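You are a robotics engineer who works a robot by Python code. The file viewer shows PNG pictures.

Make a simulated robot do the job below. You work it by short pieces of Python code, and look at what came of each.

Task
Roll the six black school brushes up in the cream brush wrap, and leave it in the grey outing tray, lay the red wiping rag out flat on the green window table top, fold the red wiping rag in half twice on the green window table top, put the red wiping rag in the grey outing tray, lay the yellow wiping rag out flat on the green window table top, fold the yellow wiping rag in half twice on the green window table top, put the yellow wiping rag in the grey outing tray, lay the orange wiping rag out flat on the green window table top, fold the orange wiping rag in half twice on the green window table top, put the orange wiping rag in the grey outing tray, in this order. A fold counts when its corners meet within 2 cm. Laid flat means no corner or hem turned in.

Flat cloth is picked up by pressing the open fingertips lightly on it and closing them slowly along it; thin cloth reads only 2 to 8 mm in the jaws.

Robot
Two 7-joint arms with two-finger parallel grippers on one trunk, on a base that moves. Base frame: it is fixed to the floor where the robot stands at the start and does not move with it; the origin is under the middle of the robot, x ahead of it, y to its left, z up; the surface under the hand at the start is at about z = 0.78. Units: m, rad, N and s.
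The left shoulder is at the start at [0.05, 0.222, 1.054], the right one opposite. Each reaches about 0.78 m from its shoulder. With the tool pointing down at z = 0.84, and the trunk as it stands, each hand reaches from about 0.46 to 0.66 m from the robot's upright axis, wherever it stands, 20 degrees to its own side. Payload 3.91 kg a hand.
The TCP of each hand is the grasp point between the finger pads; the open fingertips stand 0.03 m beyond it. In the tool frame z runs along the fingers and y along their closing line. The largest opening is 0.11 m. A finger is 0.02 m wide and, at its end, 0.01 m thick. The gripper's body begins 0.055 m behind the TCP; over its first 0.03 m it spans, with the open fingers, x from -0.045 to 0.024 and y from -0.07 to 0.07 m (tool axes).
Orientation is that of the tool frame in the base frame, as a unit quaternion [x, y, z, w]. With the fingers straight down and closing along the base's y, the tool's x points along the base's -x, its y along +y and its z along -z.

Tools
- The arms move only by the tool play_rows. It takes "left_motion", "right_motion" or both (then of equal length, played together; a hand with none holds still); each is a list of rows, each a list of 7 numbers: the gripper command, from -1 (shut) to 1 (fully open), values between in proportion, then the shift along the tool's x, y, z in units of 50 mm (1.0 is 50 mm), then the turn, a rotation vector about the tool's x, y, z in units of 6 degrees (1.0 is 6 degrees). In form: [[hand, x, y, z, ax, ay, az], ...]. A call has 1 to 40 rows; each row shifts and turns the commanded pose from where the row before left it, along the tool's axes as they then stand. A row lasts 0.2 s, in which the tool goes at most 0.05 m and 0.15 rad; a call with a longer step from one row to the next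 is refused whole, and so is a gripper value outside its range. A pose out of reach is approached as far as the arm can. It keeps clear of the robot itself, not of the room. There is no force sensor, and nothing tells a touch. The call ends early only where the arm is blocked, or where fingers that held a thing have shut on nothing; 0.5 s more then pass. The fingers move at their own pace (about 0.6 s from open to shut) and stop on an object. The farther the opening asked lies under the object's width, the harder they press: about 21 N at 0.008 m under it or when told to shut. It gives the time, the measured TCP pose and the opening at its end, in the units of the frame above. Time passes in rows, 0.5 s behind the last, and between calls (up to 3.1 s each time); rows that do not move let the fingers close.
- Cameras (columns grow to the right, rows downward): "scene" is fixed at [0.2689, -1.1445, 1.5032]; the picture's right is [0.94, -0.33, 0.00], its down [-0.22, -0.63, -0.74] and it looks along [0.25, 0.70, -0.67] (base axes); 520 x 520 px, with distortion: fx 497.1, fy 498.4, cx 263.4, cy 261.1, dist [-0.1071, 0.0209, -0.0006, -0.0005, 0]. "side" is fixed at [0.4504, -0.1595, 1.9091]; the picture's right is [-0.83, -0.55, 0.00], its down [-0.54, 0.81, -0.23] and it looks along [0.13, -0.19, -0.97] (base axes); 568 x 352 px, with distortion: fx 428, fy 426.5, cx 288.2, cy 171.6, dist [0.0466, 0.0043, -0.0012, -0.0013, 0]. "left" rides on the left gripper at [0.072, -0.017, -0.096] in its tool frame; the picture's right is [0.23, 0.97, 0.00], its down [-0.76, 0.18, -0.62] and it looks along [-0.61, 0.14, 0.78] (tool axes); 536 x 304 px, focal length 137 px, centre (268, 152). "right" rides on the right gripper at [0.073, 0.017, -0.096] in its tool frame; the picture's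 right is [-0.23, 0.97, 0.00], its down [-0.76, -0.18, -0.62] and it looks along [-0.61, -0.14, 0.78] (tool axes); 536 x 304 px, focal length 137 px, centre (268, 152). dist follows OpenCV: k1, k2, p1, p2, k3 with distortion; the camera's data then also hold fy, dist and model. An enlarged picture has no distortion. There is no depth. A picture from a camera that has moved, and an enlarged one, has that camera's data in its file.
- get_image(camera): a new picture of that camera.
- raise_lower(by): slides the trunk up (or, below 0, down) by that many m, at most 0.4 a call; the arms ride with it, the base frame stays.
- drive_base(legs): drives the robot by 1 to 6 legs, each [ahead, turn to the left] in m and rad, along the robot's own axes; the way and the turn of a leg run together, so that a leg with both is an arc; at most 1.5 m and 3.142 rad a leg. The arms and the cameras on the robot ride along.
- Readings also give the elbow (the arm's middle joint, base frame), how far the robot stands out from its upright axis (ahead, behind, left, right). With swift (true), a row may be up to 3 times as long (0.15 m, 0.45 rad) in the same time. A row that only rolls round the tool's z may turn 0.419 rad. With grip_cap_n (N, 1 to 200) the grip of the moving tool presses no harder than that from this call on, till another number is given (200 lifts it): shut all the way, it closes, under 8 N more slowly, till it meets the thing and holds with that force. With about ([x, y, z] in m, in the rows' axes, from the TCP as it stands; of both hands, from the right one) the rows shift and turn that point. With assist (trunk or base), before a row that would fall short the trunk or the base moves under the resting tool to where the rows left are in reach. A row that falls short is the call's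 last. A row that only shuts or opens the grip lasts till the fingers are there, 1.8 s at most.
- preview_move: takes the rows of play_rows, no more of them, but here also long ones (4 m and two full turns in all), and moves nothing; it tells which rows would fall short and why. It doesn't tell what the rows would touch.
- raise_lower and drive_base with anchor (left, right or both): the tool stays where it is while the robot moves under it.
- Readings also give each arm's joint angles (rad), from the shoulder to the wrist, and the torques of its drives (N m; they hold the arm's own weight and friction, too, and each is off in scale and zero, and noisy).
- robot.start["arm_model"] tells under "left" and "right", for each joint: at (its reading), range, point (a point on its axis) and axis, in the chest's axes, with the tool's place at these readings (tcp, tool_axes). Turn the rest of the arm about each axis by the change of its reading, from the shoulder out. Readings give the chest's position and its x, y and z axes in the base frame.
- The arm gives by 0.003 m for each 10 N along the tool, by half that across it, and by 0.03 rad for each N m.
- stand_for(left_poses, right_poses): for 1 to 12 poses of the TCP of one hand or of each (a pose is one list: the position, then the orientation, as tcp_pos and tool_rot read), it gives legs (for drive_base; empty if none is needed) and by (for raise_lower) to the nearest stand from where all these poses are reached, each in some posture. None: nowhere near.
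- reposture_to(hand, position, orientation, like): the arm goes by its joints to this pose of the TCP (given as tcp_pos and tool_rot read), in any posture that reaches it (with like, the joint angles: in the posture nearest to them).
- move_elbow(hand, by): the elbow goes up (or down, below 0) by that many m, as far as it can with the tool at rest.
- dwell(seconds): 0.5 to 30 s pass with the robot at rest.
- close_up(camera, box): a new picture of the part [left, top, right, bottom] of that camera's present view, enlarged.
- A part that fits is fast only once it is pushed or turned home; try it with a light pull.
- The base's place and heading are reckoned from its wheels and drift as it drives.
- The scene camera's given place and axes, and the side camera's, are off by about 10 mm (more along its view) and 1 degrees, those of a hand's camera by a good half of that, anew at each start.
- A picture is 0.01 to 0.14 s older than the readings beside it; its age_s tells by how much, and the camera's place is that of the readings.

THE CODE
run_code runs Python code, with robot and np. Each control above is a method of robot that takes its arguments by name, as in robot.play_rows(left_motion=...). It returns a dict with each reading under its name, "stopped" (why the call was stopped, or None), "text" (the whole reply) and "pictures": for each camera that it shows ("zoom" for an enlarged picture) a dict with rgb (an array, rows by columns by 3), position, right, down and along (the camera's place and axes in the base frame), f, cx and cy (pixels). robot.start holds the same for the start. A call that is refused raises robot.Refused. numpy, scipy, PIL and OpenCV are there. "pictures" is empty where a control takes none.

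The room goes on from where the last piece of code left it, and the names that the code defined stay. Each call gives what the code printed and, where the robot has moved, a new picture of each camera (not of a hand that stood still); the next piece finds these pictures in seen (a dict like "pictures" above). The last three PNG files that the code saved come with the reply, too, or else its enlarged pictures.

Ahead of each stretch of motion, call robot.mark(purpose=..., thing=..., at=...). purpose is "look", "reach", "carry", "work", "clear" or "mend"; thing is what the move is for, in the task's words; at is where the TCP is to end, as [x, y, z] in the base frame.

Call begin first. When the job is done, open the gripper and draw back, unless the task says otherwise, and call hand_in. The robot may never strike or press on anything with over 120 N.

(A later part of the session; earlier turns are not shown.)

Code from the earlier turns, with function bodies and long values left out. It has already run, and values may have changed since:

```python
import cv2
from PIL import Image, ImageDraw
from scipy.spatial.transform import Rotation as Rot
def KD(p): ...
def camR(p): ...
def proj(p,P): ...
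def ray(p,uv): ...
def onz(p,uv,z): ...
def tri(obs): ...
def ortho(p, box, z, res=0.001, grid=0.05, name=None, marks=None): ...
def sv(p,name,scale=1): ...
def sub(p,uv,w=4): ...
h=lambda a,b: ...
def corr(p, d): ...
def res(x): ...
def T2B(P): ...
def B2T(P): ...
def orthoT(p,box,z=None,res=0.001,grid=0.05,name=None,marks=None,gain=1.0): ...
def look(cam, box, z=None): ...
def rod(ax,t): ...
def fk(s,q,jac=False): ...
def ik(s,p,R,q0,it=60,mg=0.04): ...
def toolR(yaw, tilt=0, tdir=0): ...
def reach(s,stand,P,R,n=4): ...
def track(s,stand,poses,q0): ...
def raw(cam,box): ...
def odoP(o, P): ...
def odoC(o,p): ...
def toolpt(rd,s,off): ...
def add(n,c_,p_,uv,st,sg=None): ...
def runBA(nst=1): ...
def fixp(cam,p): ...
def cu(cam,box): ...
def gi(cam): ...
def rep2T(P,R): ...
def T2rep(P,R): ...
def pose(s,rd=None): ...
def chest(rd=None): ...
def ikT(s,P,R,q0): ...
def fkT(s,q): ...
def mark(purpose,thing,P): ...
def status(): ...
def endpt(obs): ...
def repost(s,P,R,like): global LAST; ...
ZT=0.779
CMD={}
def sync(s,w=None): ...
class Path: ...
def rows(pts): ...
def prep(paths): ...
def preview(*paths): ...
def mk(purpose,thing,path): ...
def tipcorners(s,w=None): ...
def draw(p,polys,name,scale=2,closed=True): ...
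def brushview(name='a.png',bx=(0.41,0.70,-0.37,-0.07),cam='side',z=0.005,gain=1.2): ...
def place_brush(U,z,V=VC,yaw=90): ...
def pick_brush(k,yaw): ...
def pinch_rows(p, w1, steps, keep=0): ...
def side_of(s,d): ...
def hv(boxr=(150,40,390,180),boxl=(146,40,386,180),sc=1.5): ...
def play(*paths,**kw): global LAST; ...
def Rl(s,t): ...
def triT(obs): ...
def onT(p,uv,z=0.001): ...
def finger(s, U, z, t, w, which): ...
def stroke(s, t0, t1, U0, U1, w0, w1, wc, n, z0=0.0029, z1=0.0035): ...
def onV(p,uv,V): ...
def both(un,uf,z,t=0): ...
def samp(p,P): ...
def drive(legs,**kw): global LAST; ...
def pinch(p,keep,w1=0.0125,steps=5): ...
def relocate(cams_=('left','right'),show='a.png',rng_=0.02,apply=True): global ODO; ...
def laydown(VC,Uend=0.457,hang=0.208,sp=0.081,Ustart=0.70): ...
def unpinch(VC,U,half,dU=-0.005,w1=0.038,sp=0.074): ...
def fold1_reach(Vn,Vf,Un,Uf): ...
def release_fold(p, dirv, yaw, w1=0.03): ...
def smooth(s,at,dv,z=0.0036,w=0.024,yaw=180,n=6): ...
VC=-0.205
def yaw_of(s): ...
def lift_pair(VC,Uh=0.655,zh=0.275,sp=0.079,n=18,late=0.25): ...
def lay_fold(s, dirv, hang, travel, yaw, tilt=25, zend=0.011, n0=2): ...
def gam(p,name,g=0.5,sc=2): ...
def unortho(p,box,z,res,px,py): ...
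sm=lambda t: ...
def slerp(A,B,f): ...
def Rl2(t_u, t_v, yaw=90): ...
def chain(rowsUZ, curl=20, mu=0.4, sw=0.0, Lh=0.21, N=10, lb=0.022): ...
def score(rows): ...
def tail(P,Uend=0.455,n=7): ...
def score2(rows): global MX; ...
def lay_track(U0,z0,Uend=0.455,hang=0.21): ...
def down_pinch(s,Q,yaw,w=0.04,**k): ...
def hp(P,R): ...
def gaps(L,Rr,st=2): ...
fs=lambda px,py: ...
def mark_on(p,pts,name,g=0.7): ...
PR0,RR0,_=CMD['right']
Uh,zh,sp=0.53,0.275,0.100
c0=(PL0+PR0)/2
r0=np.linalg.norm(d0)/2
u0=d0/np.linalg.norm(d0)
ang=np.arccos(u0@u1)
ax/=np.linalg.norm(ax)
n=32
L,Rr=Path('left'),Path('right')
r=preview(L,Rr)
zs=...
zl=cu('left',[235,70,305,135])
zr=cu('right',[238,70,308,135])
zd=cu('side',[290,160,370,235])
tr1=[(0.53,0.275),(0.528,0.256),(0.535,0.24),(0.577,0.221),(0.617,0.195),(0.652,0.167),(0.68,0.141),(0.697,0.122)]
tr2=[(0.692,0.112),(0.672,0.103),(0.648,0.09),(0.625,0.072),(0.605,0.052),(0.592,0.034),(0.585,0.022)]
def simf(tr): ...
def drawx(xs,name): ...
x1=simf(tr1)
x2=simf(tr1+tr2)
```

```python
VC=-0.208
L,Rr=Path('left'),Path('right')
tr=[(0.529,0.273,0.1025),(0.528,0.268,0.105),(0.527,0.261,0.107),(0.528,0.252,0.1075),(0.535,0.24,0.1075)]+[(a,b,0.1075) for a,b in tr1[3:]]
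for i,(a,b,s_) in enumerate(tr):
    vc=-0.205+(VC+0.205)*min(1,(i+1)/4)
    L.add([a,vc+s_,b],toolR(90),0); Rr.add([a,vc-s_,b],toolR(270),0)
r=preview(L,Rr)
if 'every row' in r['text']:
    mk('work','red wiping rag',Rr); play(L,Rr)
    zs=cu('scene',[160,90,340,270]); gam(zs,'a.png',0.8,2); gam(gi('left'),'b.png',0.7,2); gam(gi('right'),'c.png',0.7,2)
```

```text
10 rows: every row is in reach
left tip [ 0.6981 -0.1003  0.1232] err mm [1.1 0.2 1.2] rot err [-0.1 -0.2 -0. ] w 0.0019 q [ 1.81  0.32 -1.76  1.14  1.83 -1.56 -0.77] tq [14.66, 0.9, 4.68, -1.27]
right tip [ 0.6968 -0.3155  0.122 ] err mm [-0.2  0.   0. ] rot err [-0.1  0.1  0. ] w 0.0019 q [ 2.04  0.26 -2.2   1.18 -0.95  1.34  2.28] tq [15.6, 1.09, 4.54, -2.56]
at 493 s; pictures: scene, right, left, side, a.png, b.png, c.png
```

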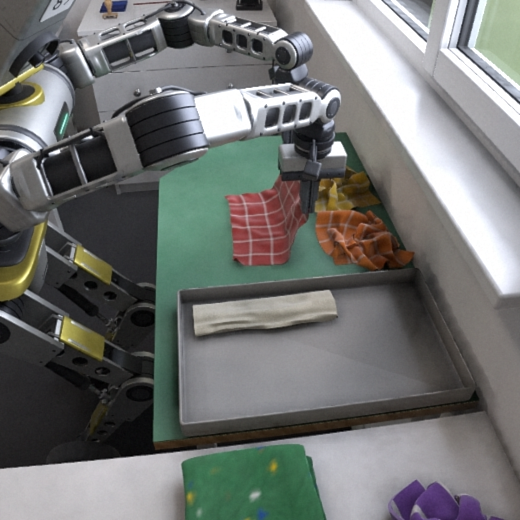

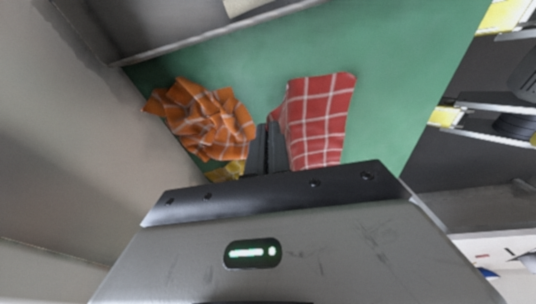

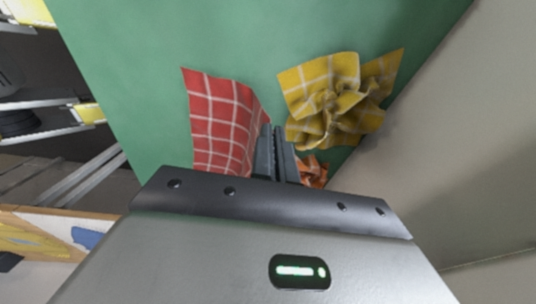

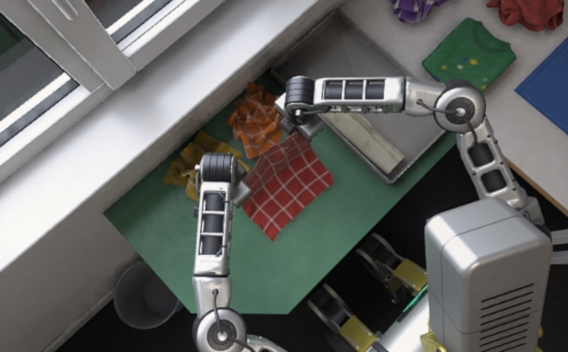

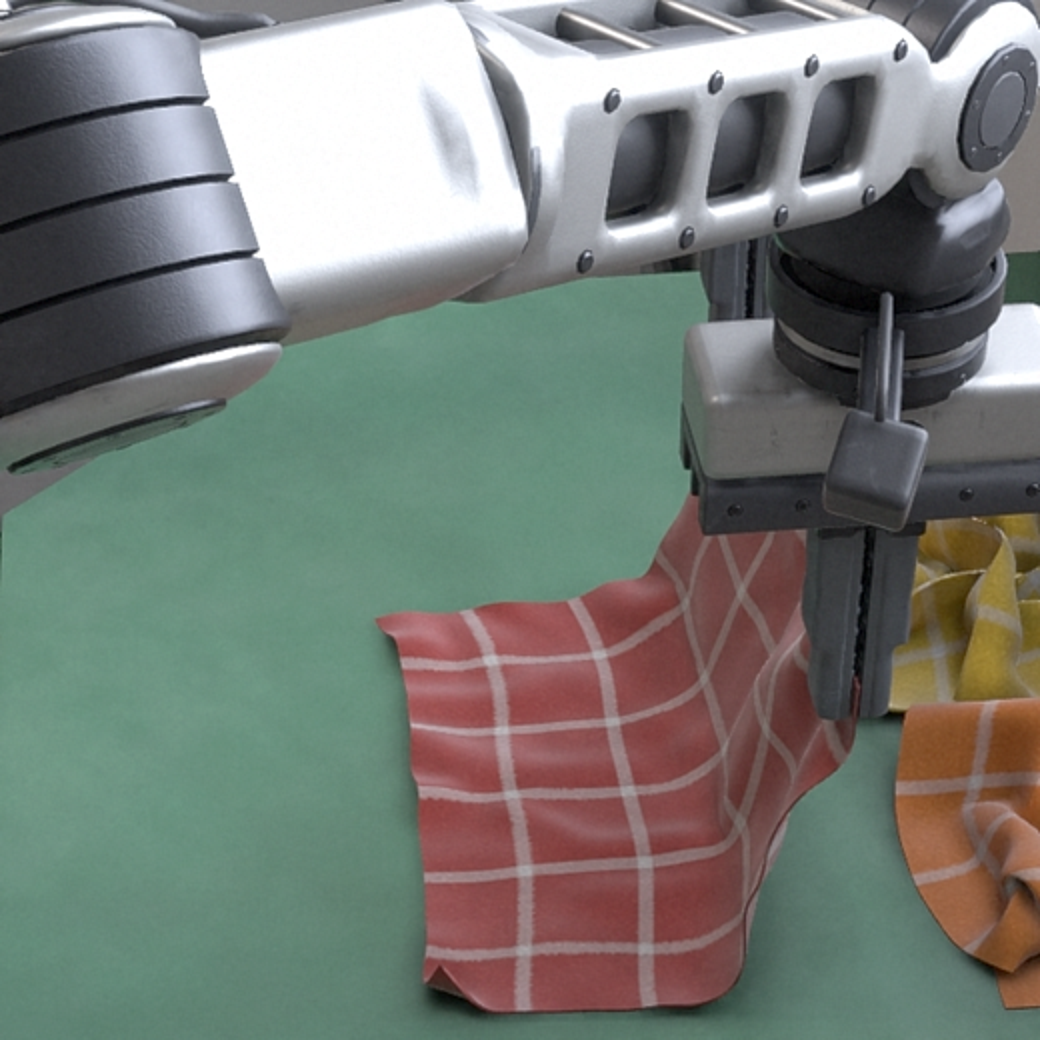

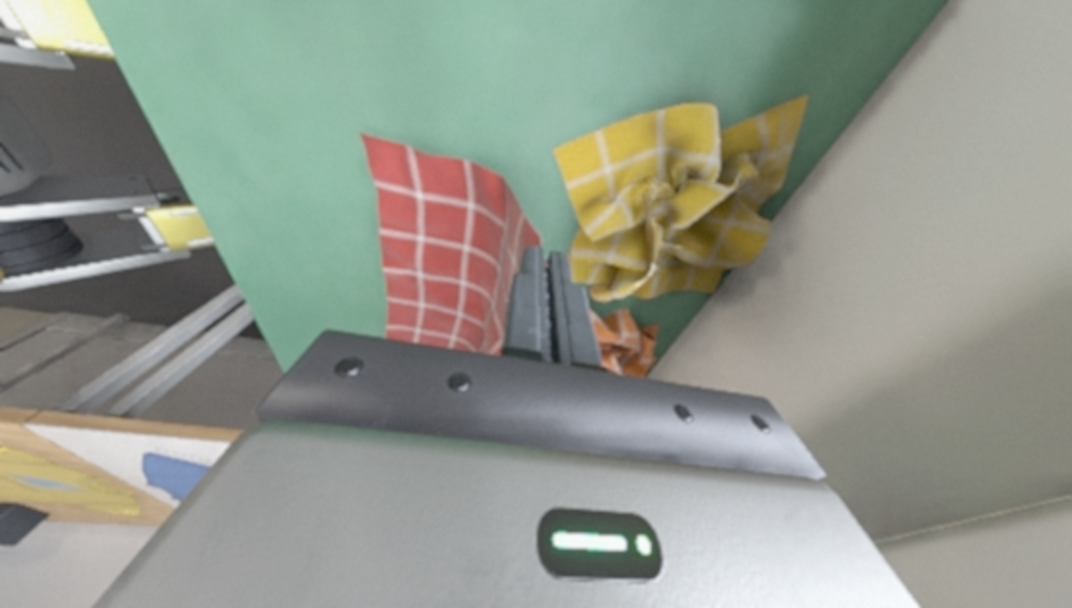

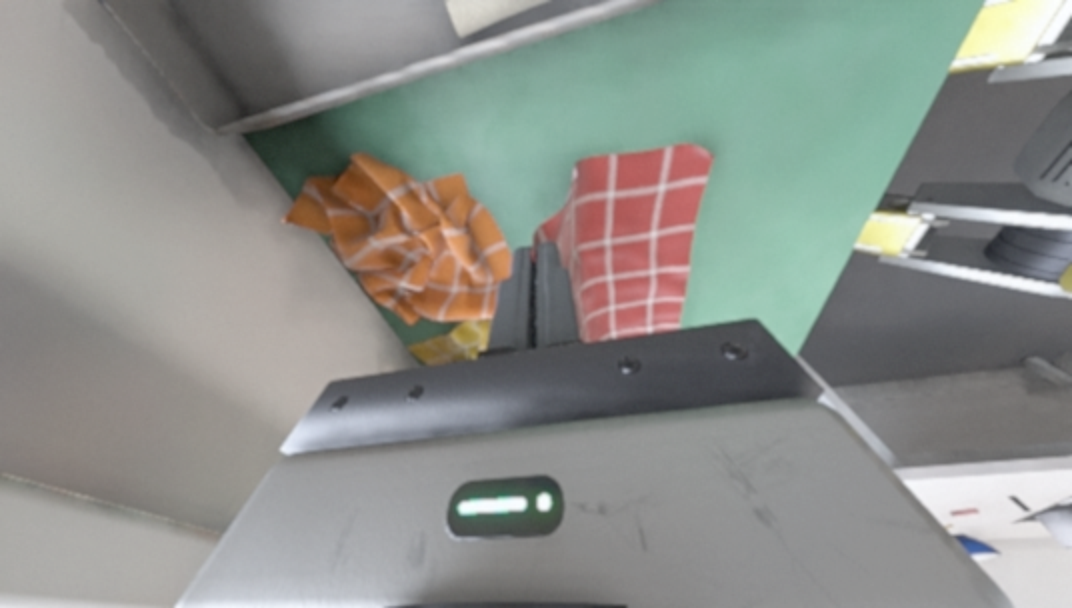

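```python
zs=cu('scene',[222,240,262,275]); gam(zs,'a.png',0.8,2)
zr=cu('right',[320,60,370,100]); gam(zr,'b.png',0.8,2)
box=(0.52,0.74,-0.36,-0.05)
zd=look('side',box); orthoT(zd,box,z=ZT+0.002,res=0.0003,grid=0.02,name='c.png')
```

```text
at 493 s; pictures: a.png, b.png, c.png
```

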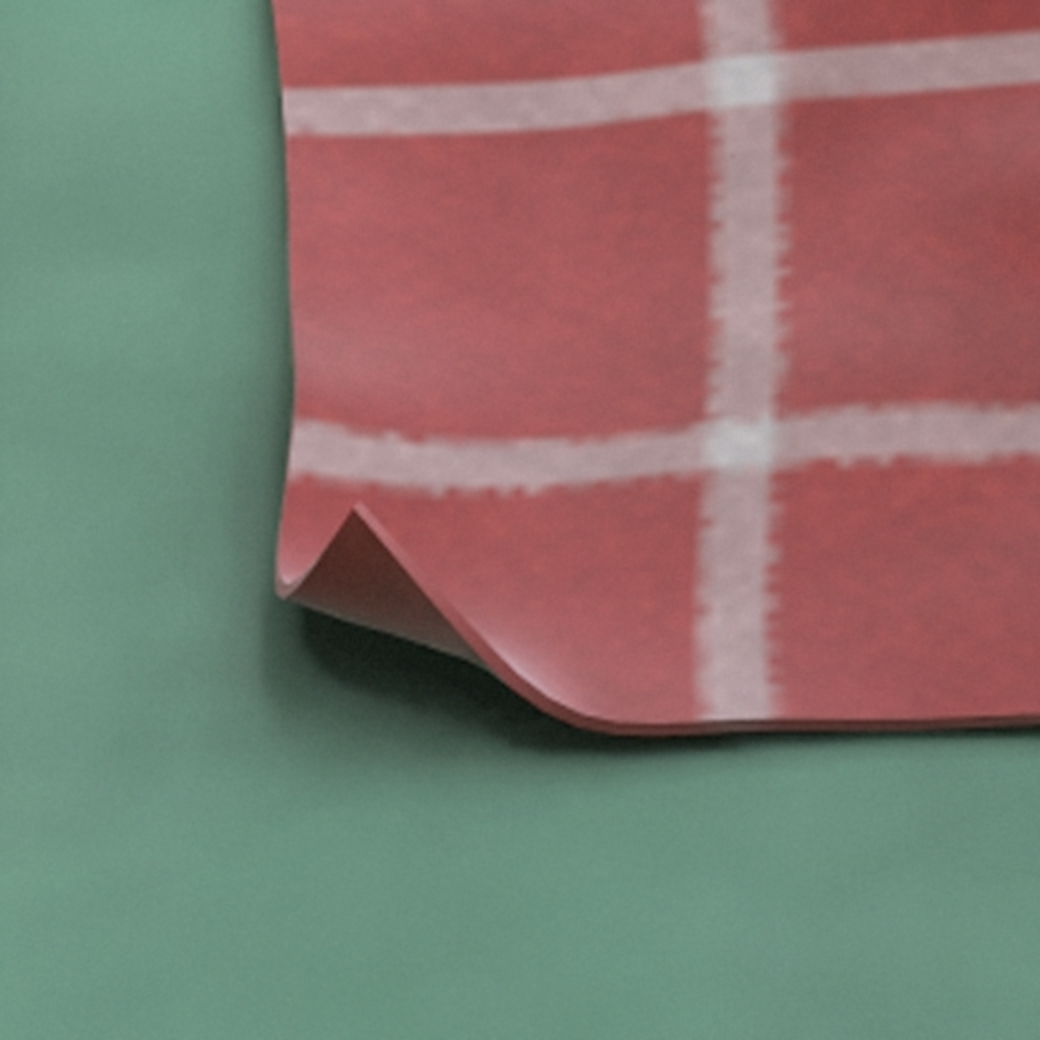

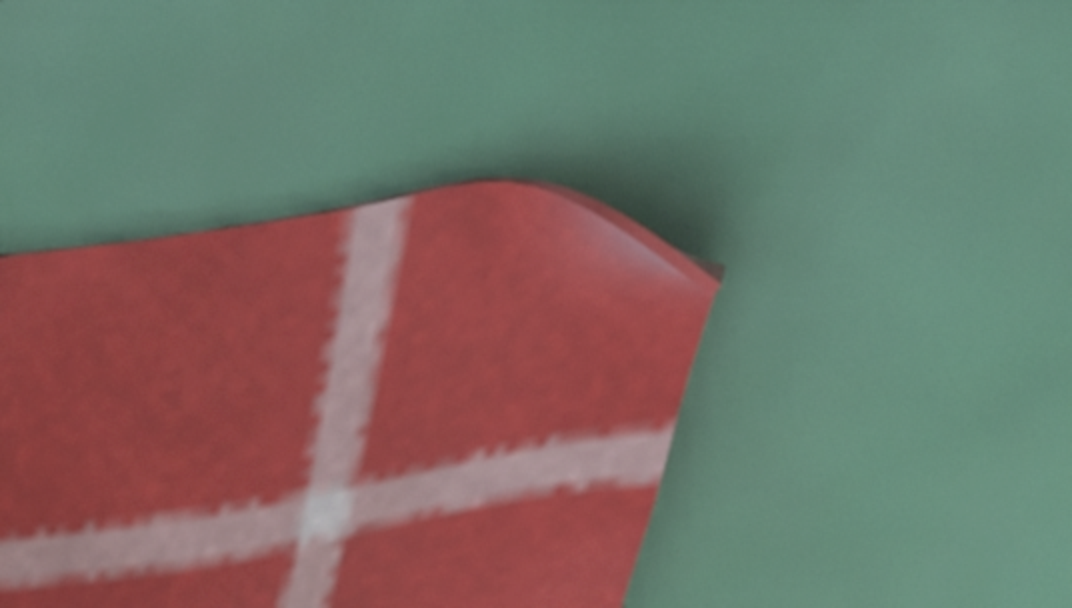

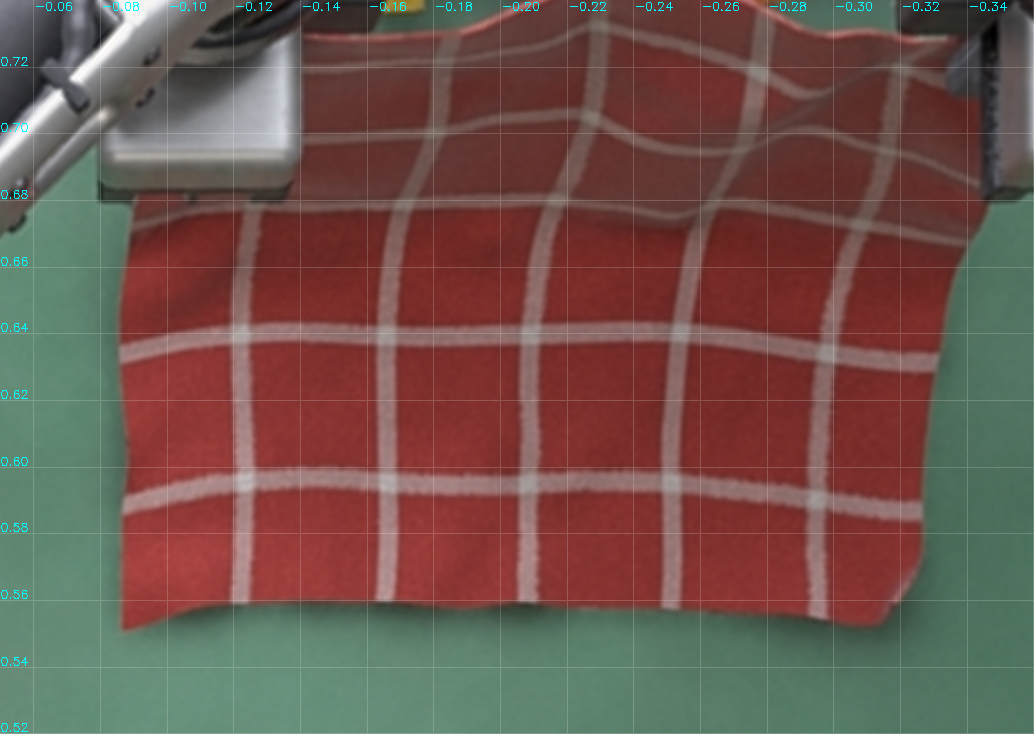

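```python
print('ear',triT([(zs,h(357,507)),(zr,h(720,283))]))
print('ear side',triT([(zs,h(357,507)),(zd,unortho(zd,box,0.002,0.0003,893,600))]))
print('hinge1',triT([(zs,h(285,596)),(zr,h(723,265))]),'hinge2',triT([(zs,h(590,725)),(zr,h(510,180))]))
zl=cu('left',[165,52,225,92]); gam(zl,'a.png',0.8,2)
pl=gi('left'); print('L corner',onT(pl,h(362,133),0.003))
zl2=cu('left',[250,110,300,160]); gam(zl2,'b.png',0.6,2)
zr2=cu('right',[242,105,292,155]); gam(zr2,'c.png',0.6,2)
```

```text
ear (array([ 0.5587, -0.3163,  0.0188]), array([0., 0.]))
ear side (array([ 0.5588, -0.3144,  0.017 ]), array([0., 0.]))
hinge1 (array([ 0.5531, -0.3147,  0.0083]), array([0.0001, 0.0001])) hinge2 (array([ 0.5749, -0.3274,  0.0047]), array([0.0006, 0.0006]))
L corner [ 0.5529 -0.0863  0.003 ]
at 493 s; pictures: a.png, b.png, c.png
```

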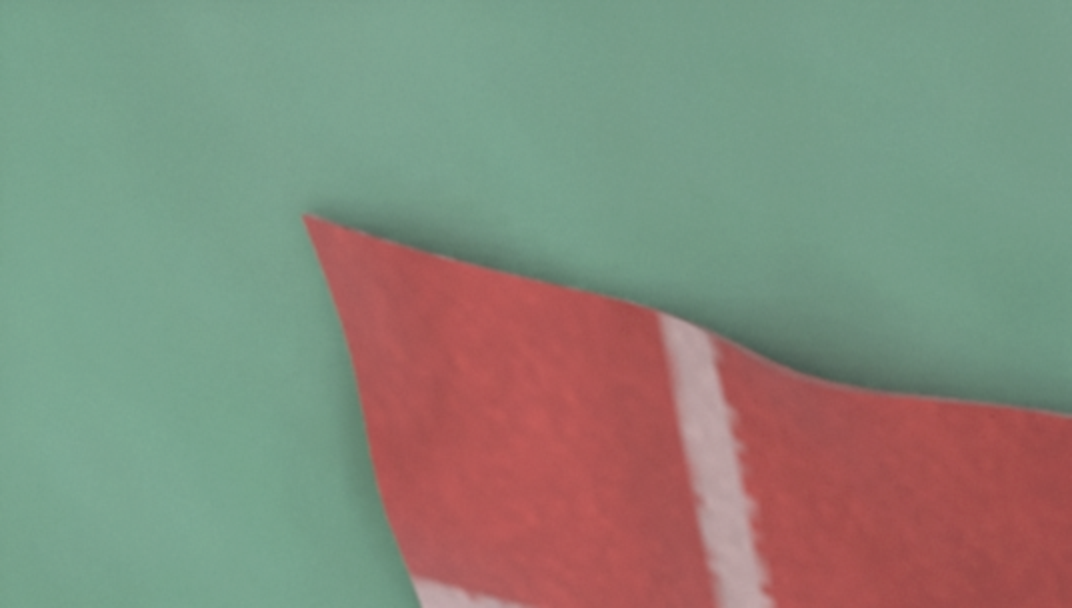

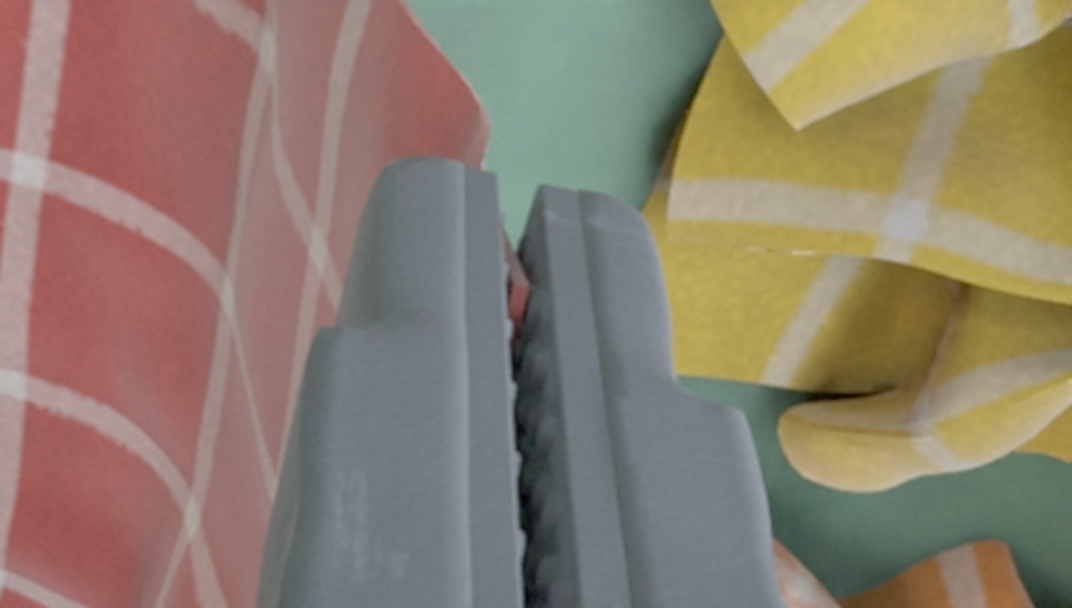

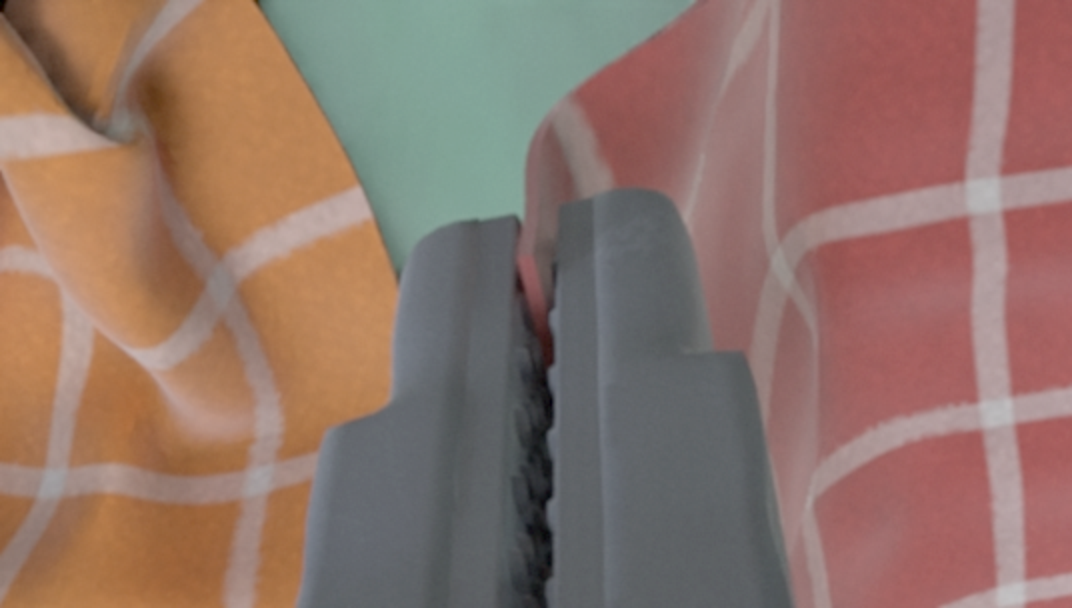

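```python
def ray_tool(p,uv_,s):
    P,R,_=CMD[s]; cam=B2T(np.array(p['position']))-[0,0,ZT]; X=onT(p,uv_,P[2]); d=X-cam
    out=[]
    for dep in (0.01,0.015,0.02,0.025):
        t=((P-dep*R[:,2]-cam)@R[:,2])/(d@R[:,2]); out.append(((cam+t*d-P)@R).round(4))
    return np.array(out)
print(ray_tool(zl2,h(522,285),'left')); print(ray_tool(zr2,h(527,258),'right'))
zs2=cu('scene',[290,180,335,225]); gam(zs2,'a.png',0.6,2)
zd2=cu('side',[235,120,310,200]); gam(zd2,'b.png',0.7,2)
```

```text
[[ 0.0065  0.0012 -0.01  ]
 [ 0.0093  0.0002 -0.015 ]
 [ 0.0122 -0.0007 -0.02  ]
 [ 0.0151 -0.0017 -0.025 ]]
[[ 0.0104 -0.0009 -0.01  ]
 [ 0.0129 -0.0002 -0.015 ]
 [ 0.0155  0.0005 -0.02  ]
 [ 0.0181  0.0012 -0.025 ]]
at 493 s; pictures: a.png, b.png
```

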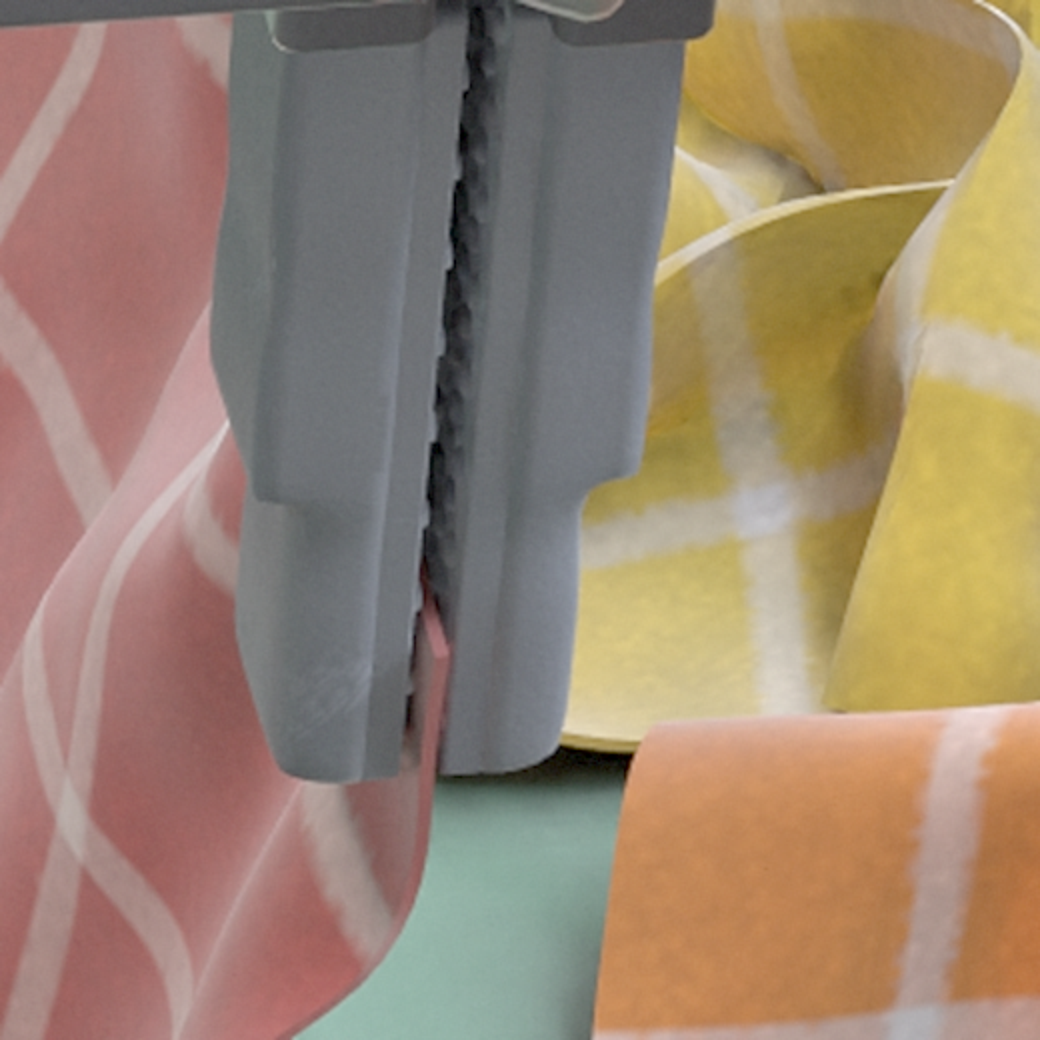

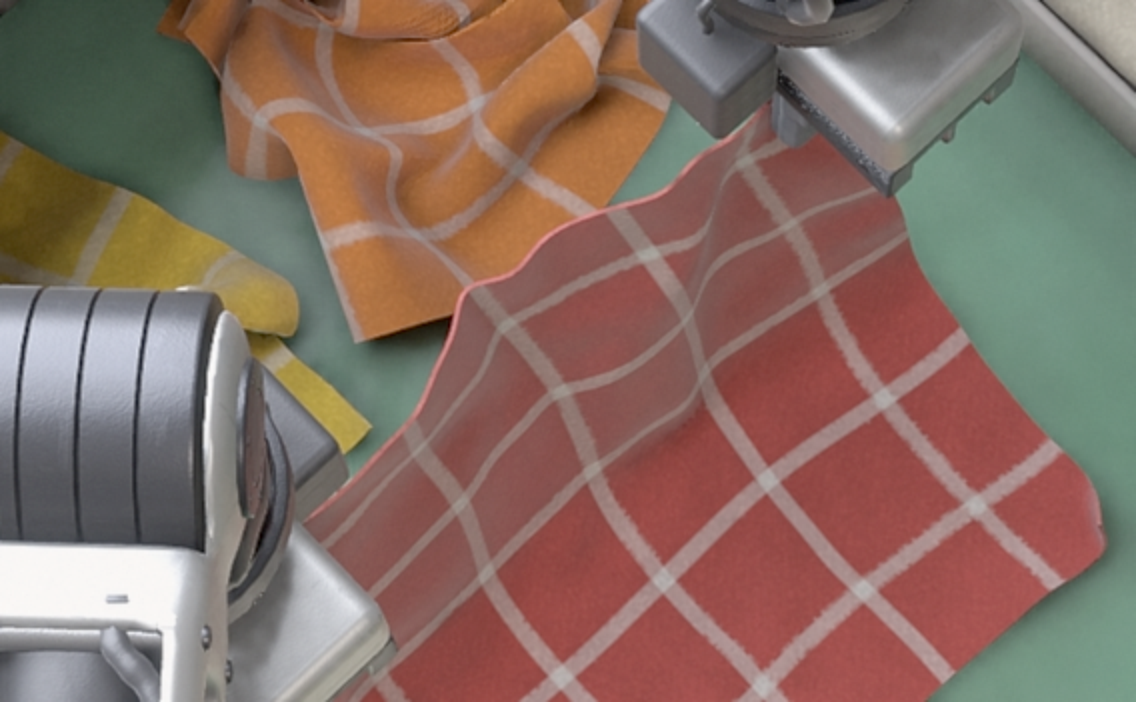

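```python
tr2=[(0.694,0.116),(0.683,0.110),(0.668,0.103),(0.652,0.093),(0.637,0.080),(0.623,0.065),(0.611,0.049),(0.601,0.034),(0.592,0.022),(0.584,0.015),(0.578,0.0125),(0.573,0.012)]
tl=[5,12,19,26,32,37,41,44,45,45,45,45]
vr=[-0.3155,-0.315,-0.314,-0.313,-0.312,-0.311,-0.310,-0.309,-0.309,-0.3105,-0.3135,-0.316]
vl=[-0.1002,-0.0995,-0.0985,-0.0975,-0.0965,-0.096,-0.0955,-0.095,-0.095,-0.095,-0.0955,-0.096]
L,Rr=Path('left'),Path('right')
for (a,b),t_,v1,v2 in zip(tr2,tl,vl,vr):
    L.add([a,v1,b],toolR(90,t_,0),0); Rr.add([a,v2,b],toolR(270,t_,0),0)
r=preview(L,Rr)
if 'every row' in r['text']:
    mk('work','red wiping rag',Rr); play(L,Rr)
    gam(cu('scene',[200,165,320,285]),'a.png',0.8,2); gam(cu('left',[190,50,350,170]),'b.png',0.7,2); gam(cu('right',[190,50,350,170]),'c.png',0.7,2)
```

```text
12 rows: right hand would fall short: row 12 (row 12: joint 5, 7 at its end (1 is at the shoulder); short by 0.007 m and 0.017 rad; another posture of the arm reaches the last pose; with assist the robot looks for a place from which the rows are in reach)
at 493 s; pictures: scene, side
```

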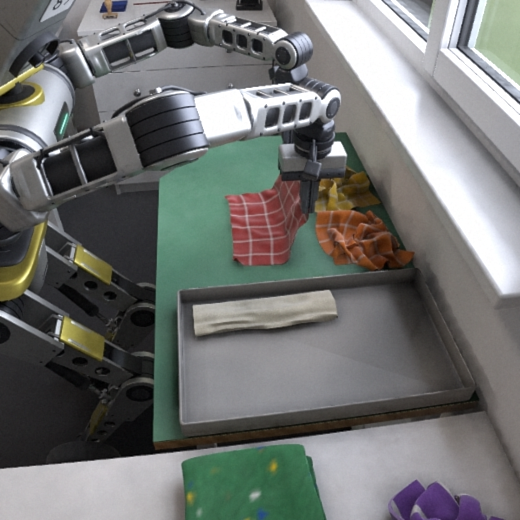

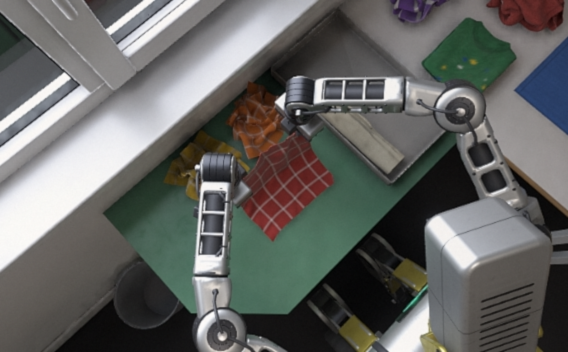

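```python
print(np.round(robot.start['arm_model']['right']['range'],2) if isinstance(robot.start['arm_model']['right'],dict) and 'range' in robot.start['arm_model']['right'] else robot.start['arm_model']['right'])
def fold_back(s,yawf,tmax,tdir,vs,y0):
    p=Path(s)
    for (a,b),t_,v in zip(tr2,tl,vs):
        f=t_/45; p.add([a,v,b],toolR(y0+(yawf-y0)*f,tmax*f,tdir),0)
    return p
for yawf,tmax,td in [(270,38,0),(270,32,0),(262,45,0),(262,40,0),(270,45,15),(270,45,-15),(265,40,10),(265,40,-10),(255,45,0)]:
    p=fold_back('right',yawf,tmax,td,vr,270); p.to(d=[-0.035,0,0.002],n=3)
    print(yawf,tmax,td,end=' '); preview(p)
```

```text
[[-1.15  2.97]
 [-0.4   2.57]
 [-2.57  2.57]
 [ 0.03  2.51]
 [-2.86  2.86]
 [-2.01  2.01]
 [-3.    3.  ]]
270 38 0 15 rows: every row is in reach
270 32 0 15 rows: every row is in reach
262 45 0 15 rows: right hand would fall short: row 9, 10, 13, 15 (row 9: joint 5, 7 at its end (1 is at the shoulder); short by 0.006 m and 0.017 rad; another posture of the arm reaches the last pose; with assist the robot looks for a place from which the rows are in reach)
262 40 0 15 rows: right hand would fall short: row 15 (row 15: joint 5, 7 at its end (1 is at the shoulder); short by 0.008 m and 0.0 rad; another posture of the arm reaches the last pose; with assist the robot looks for a place from which the rows are in reach)
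270 45 15 15 rows: right hand would fall short: row 15 (row 15: joint 4, 5, 7 at its end (1 is at the shoulder); short by 0.008 m and 0.0 rad; another posture of the arm reaches the last pose; with assist the robot looks for a place from which the rows are in reach)
270 45 -15 15 rows: right hand would fall short: row 14 (row 14: joint 5, 7 at its end (1 is at the shoulder); short by 0.016 m and 0.017 rad; another posture of the arm reaches the last pose; with assist the robot looks for a place from which the rows are in reach)
265 40 10 15 rows: every row is in reach
265 40 -10 15 rows: every row is in reach
255 45 0 15 rows: right hand would fall short: row 9, 10, 13, 15 (row 9: joint 5, 7 at its end (1 is at the shoulder); short by 0.017 m and 0.035 rad; another posture of the arm reaches the last pose; with assist the robot looks for a place from which the rows are in reach)
at 493 s; pictures: scene, side
```

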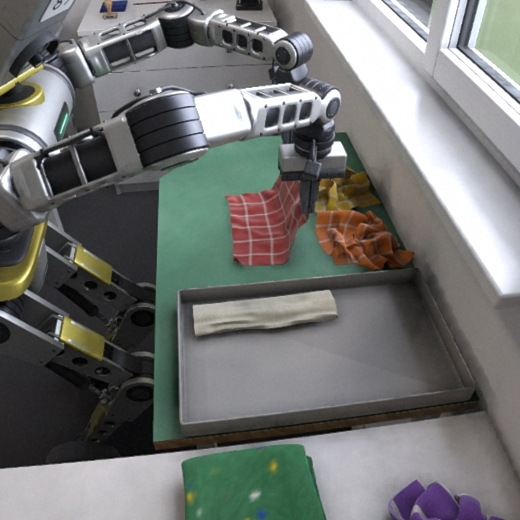

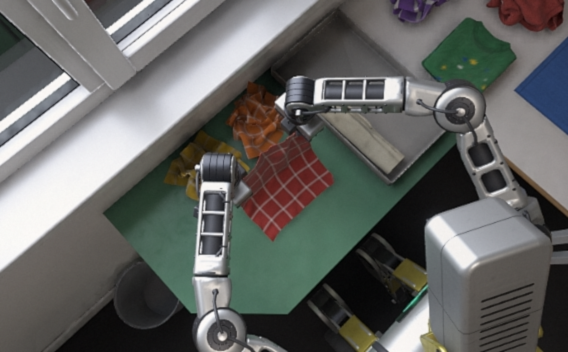

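```python
tr2[-1]=(0.573,0.011); tr2[-2]=(0.578,0.0115)
L=fold_back('left',90,43,0,vl,90); Rr=fold_back('right',270,38,0,vr,270)
r=preview(L,Rr)
if 'every row' in r['text']:
    mk('work','red wiping rag',Rr); play(L,Rr)
    gam(cu('scene',[200,165,320,285]),'a.png',0.8,2); gam(cu('left',[190,50,350,170]),'b.png',0.7,2); gam(cu('right',[190,50,350,170]),'c.png',0.7,2)
```

```text
12 rows: every row is in reach
left tip [ 0.5738 -0.0961  0.0124] err mm [ 0.8 -0.1  1.4] rot err [-0.2  0.   0. ] w 0.0019 q [ 1.68  0.56 -2.12  2.33  0.55 -1.4   0.44] tq [9.89, -0.08, 4.66, 0.74]
right tip [ 0.5726 -0.3173  0.0112] err mm [-0.4 -1.3  0.2] rot err [-0.3  0.   0.3] w 0.0019 q [ 1.    0.7  -1.37  2.31 -2.68  1.68  3.02] tq [9.47, 1.32, 5.05, 2.9]
at 497 s; pictures: scene, right, left, side, a.png, b.png, c.png
```

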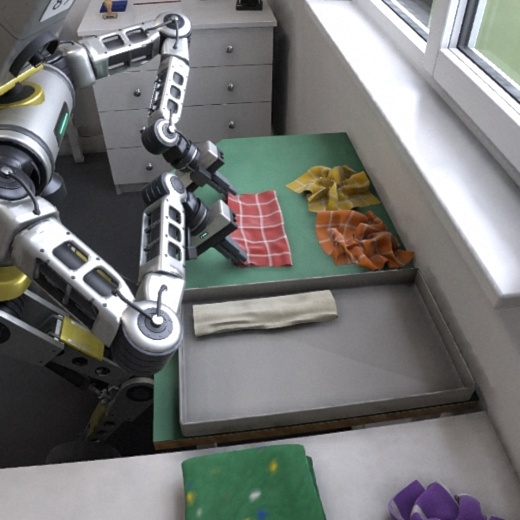

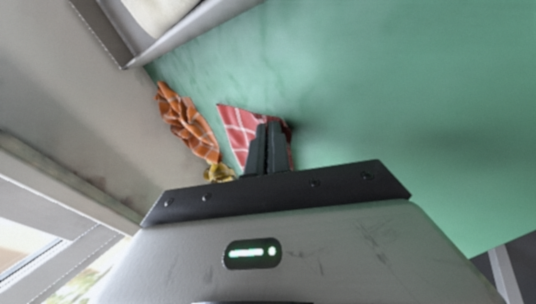

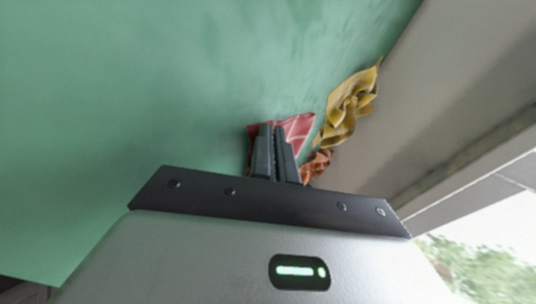

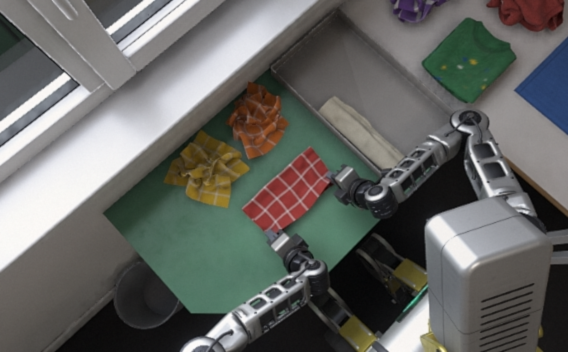

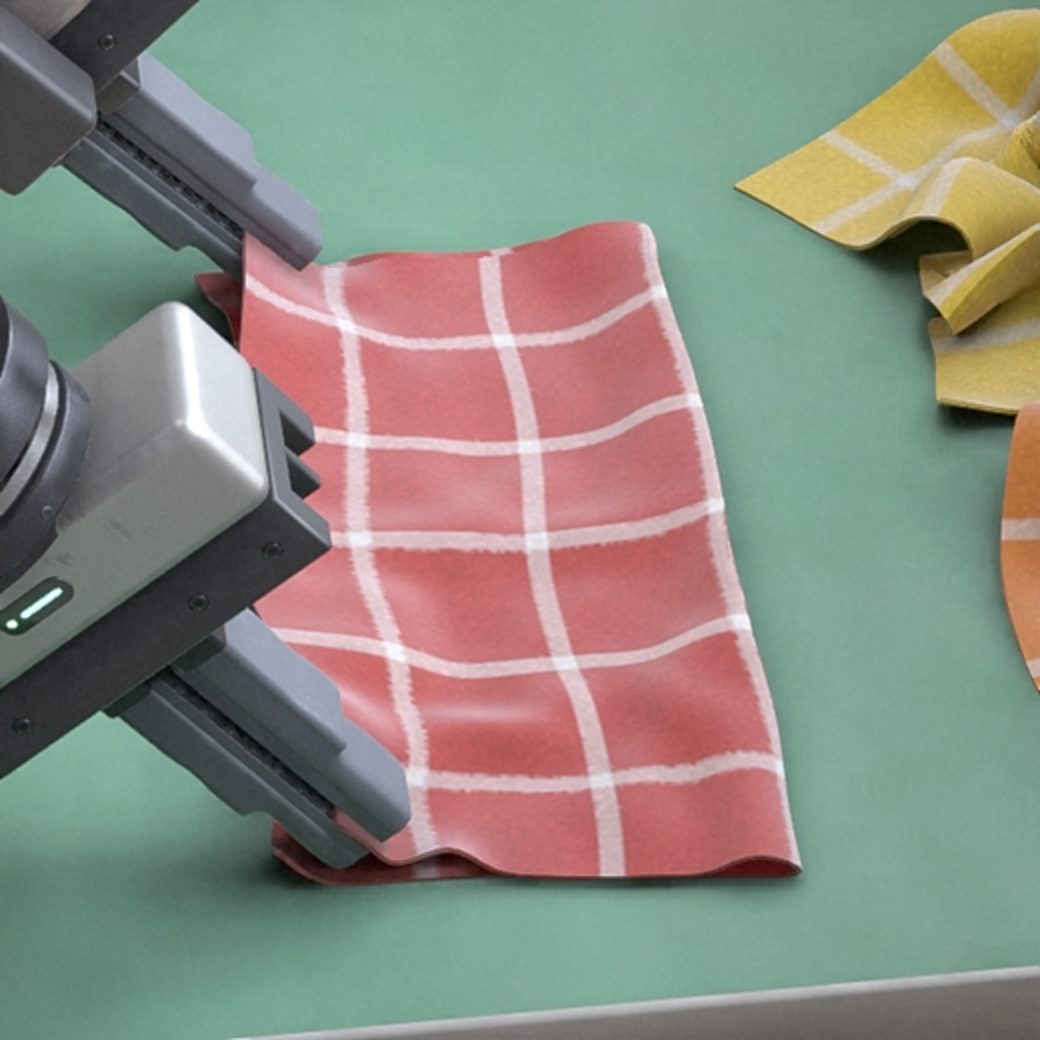

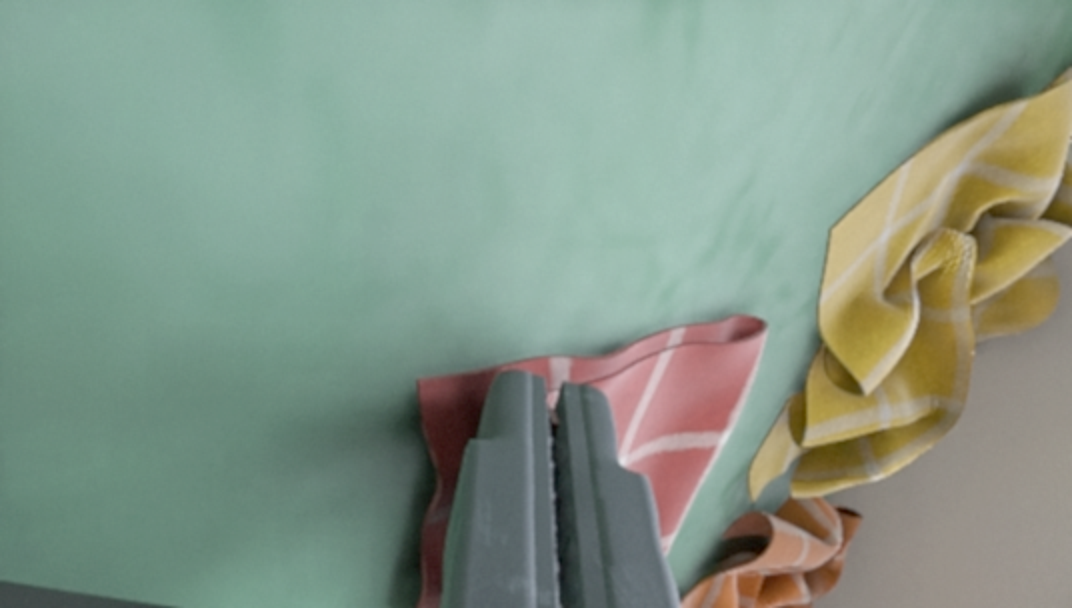

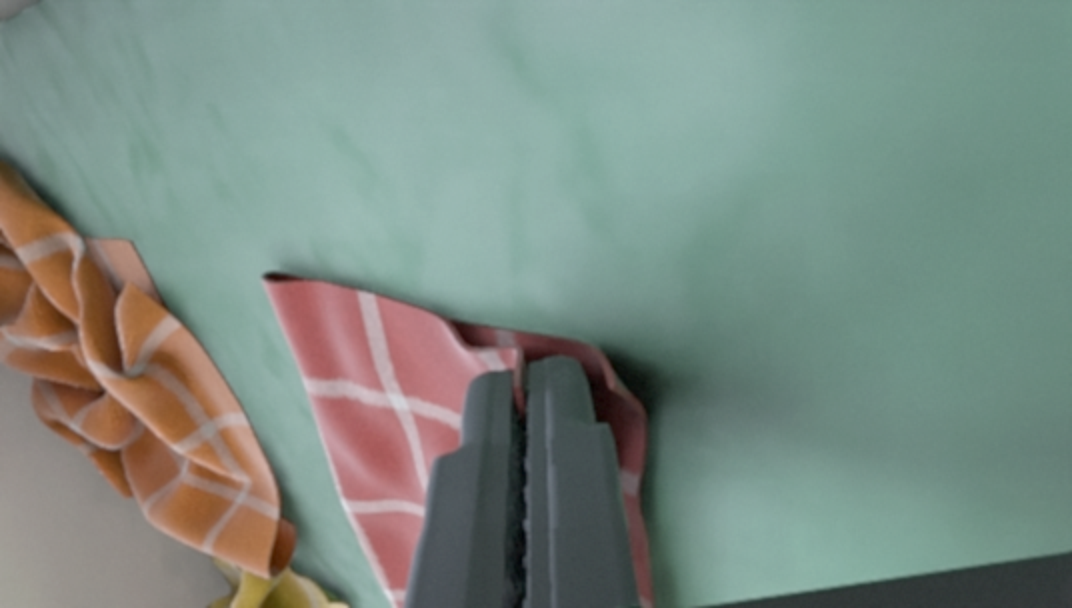

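```python
zs=cu('scene',[222,240,262,275]); gam(zs,'a.png',0.6,2)
zr=cu('right',[260,105,305,145]); gam(zr,'b.png',0.55,2)
box=(0.52,0.72,-0.36,-0.05)
zd=look('side',box); orthoT(zd,box,z=ZT+0.004,res=0.0003,grid=0.02,name='c.png')
```

```text
at 497 s; pictures: a.png, b.png, c.png
```

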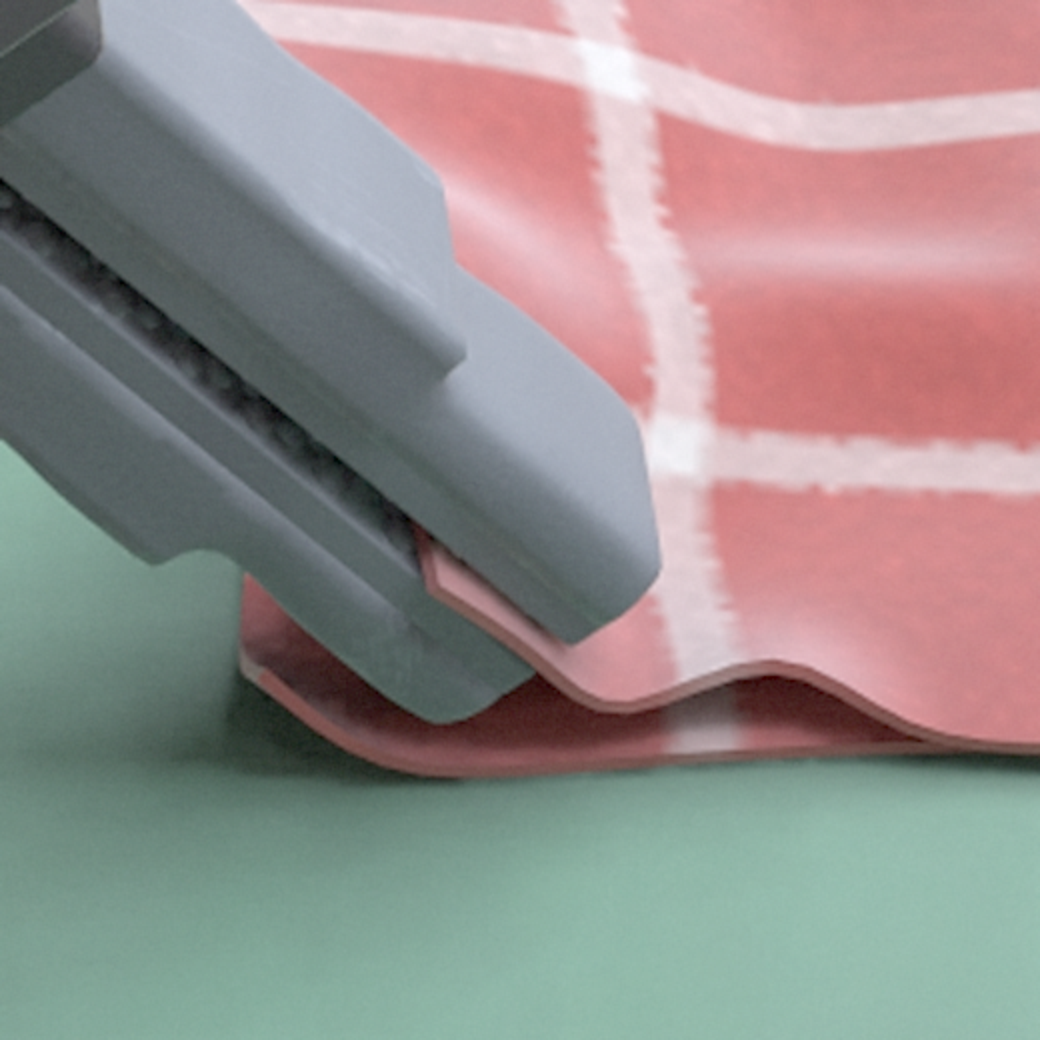

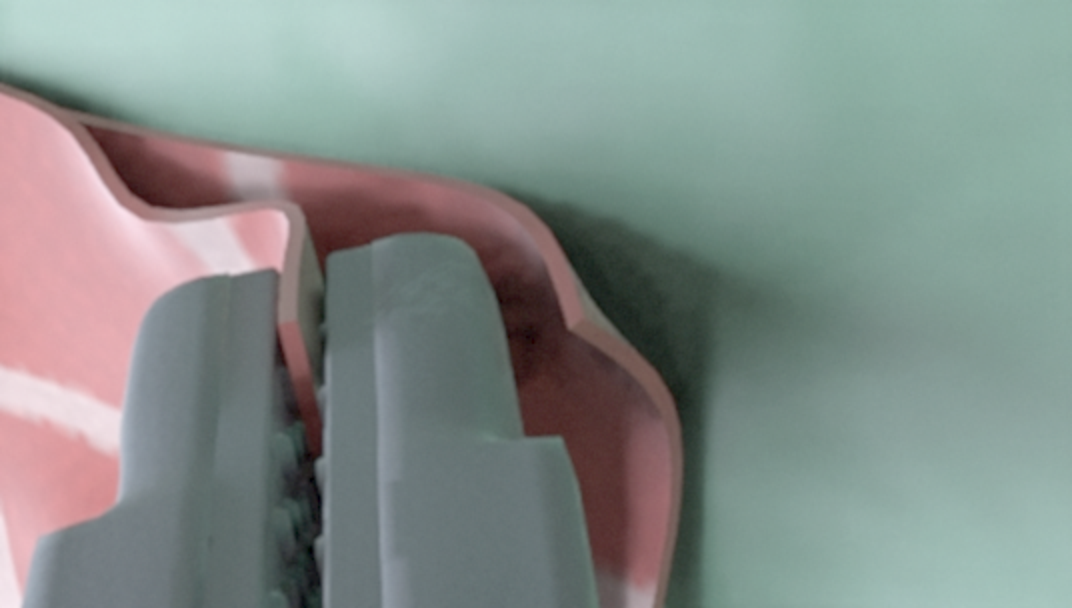

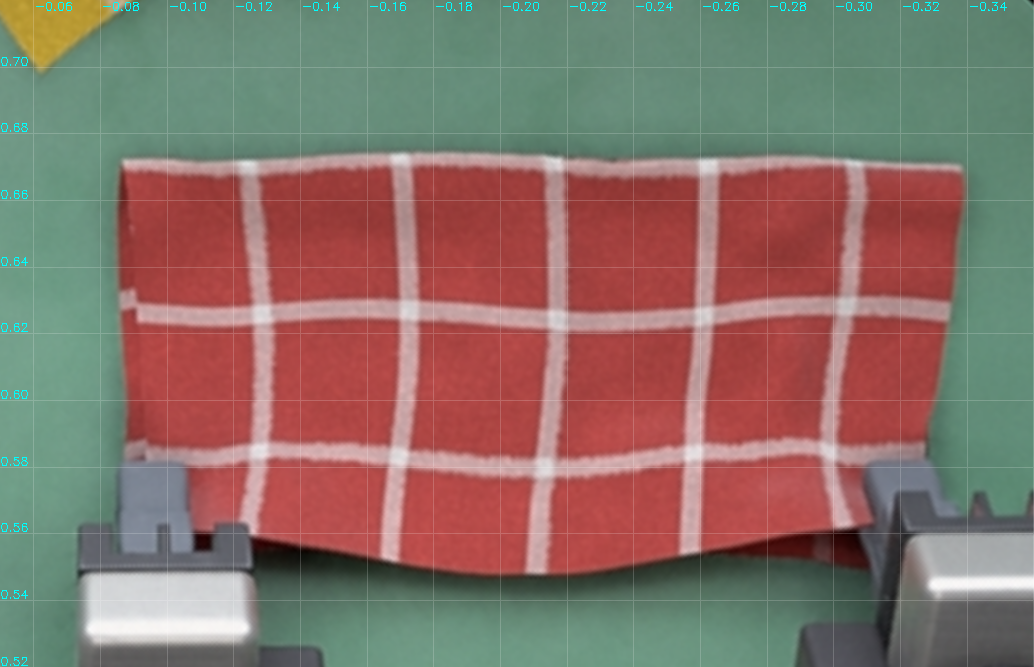

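```python
def slide_out(s,dV=0.0,back=0.032,w=0.014):
    P,R,_=CMD[s]; y=R[:,1]*np.sign(R[2,1])   # toward the upper finger
    p=Path(s).add(P+y*0.002,R,w).add(P+y*(w/2-0.001),R,w).wait(1)
    p.to(d=[-back,dV,0.0],n=4,ease=False)
    return p
L=slide_out('left',0.002); Rr=slide_out('right',-0.005)
L.to(L.end[0]+[-0.008,0.005,0.05],toolR(80,25,0),0.03,via=[L.end[0]+[-0.012,0,0.008]],n=4)
Rr.to(Rr.end[0]+[-0.008,0.0,0.05],toolR(258,20,0),0.03,via=[Rr.end[0]+[-0.012,0,0.008]],n=4)
r=preview(L,Rr)
if 'every row' in r['text']:
    mk('clear','red wiping rag',Rr); play(L,Rr)
    zs=cu('scene',[200,165,320,285]); gam(zs,'a.png',0.8,2)
    zd=look('side',box); orthoT(zd,box,z=ZT+0.004,res=0.0003,grid=0.02,name='c.png')
```

```text
11 rows: right hand would fall short: row 11 (row 11: joint 6, 7 at its end (1 is at the shoulder); short by 0.012 m and 0.105 rad; another posture of the arm reaches the last pose; with assist the robot looks for a place from which the rows are in reach)
at 497 s; pictures: scene, side
```

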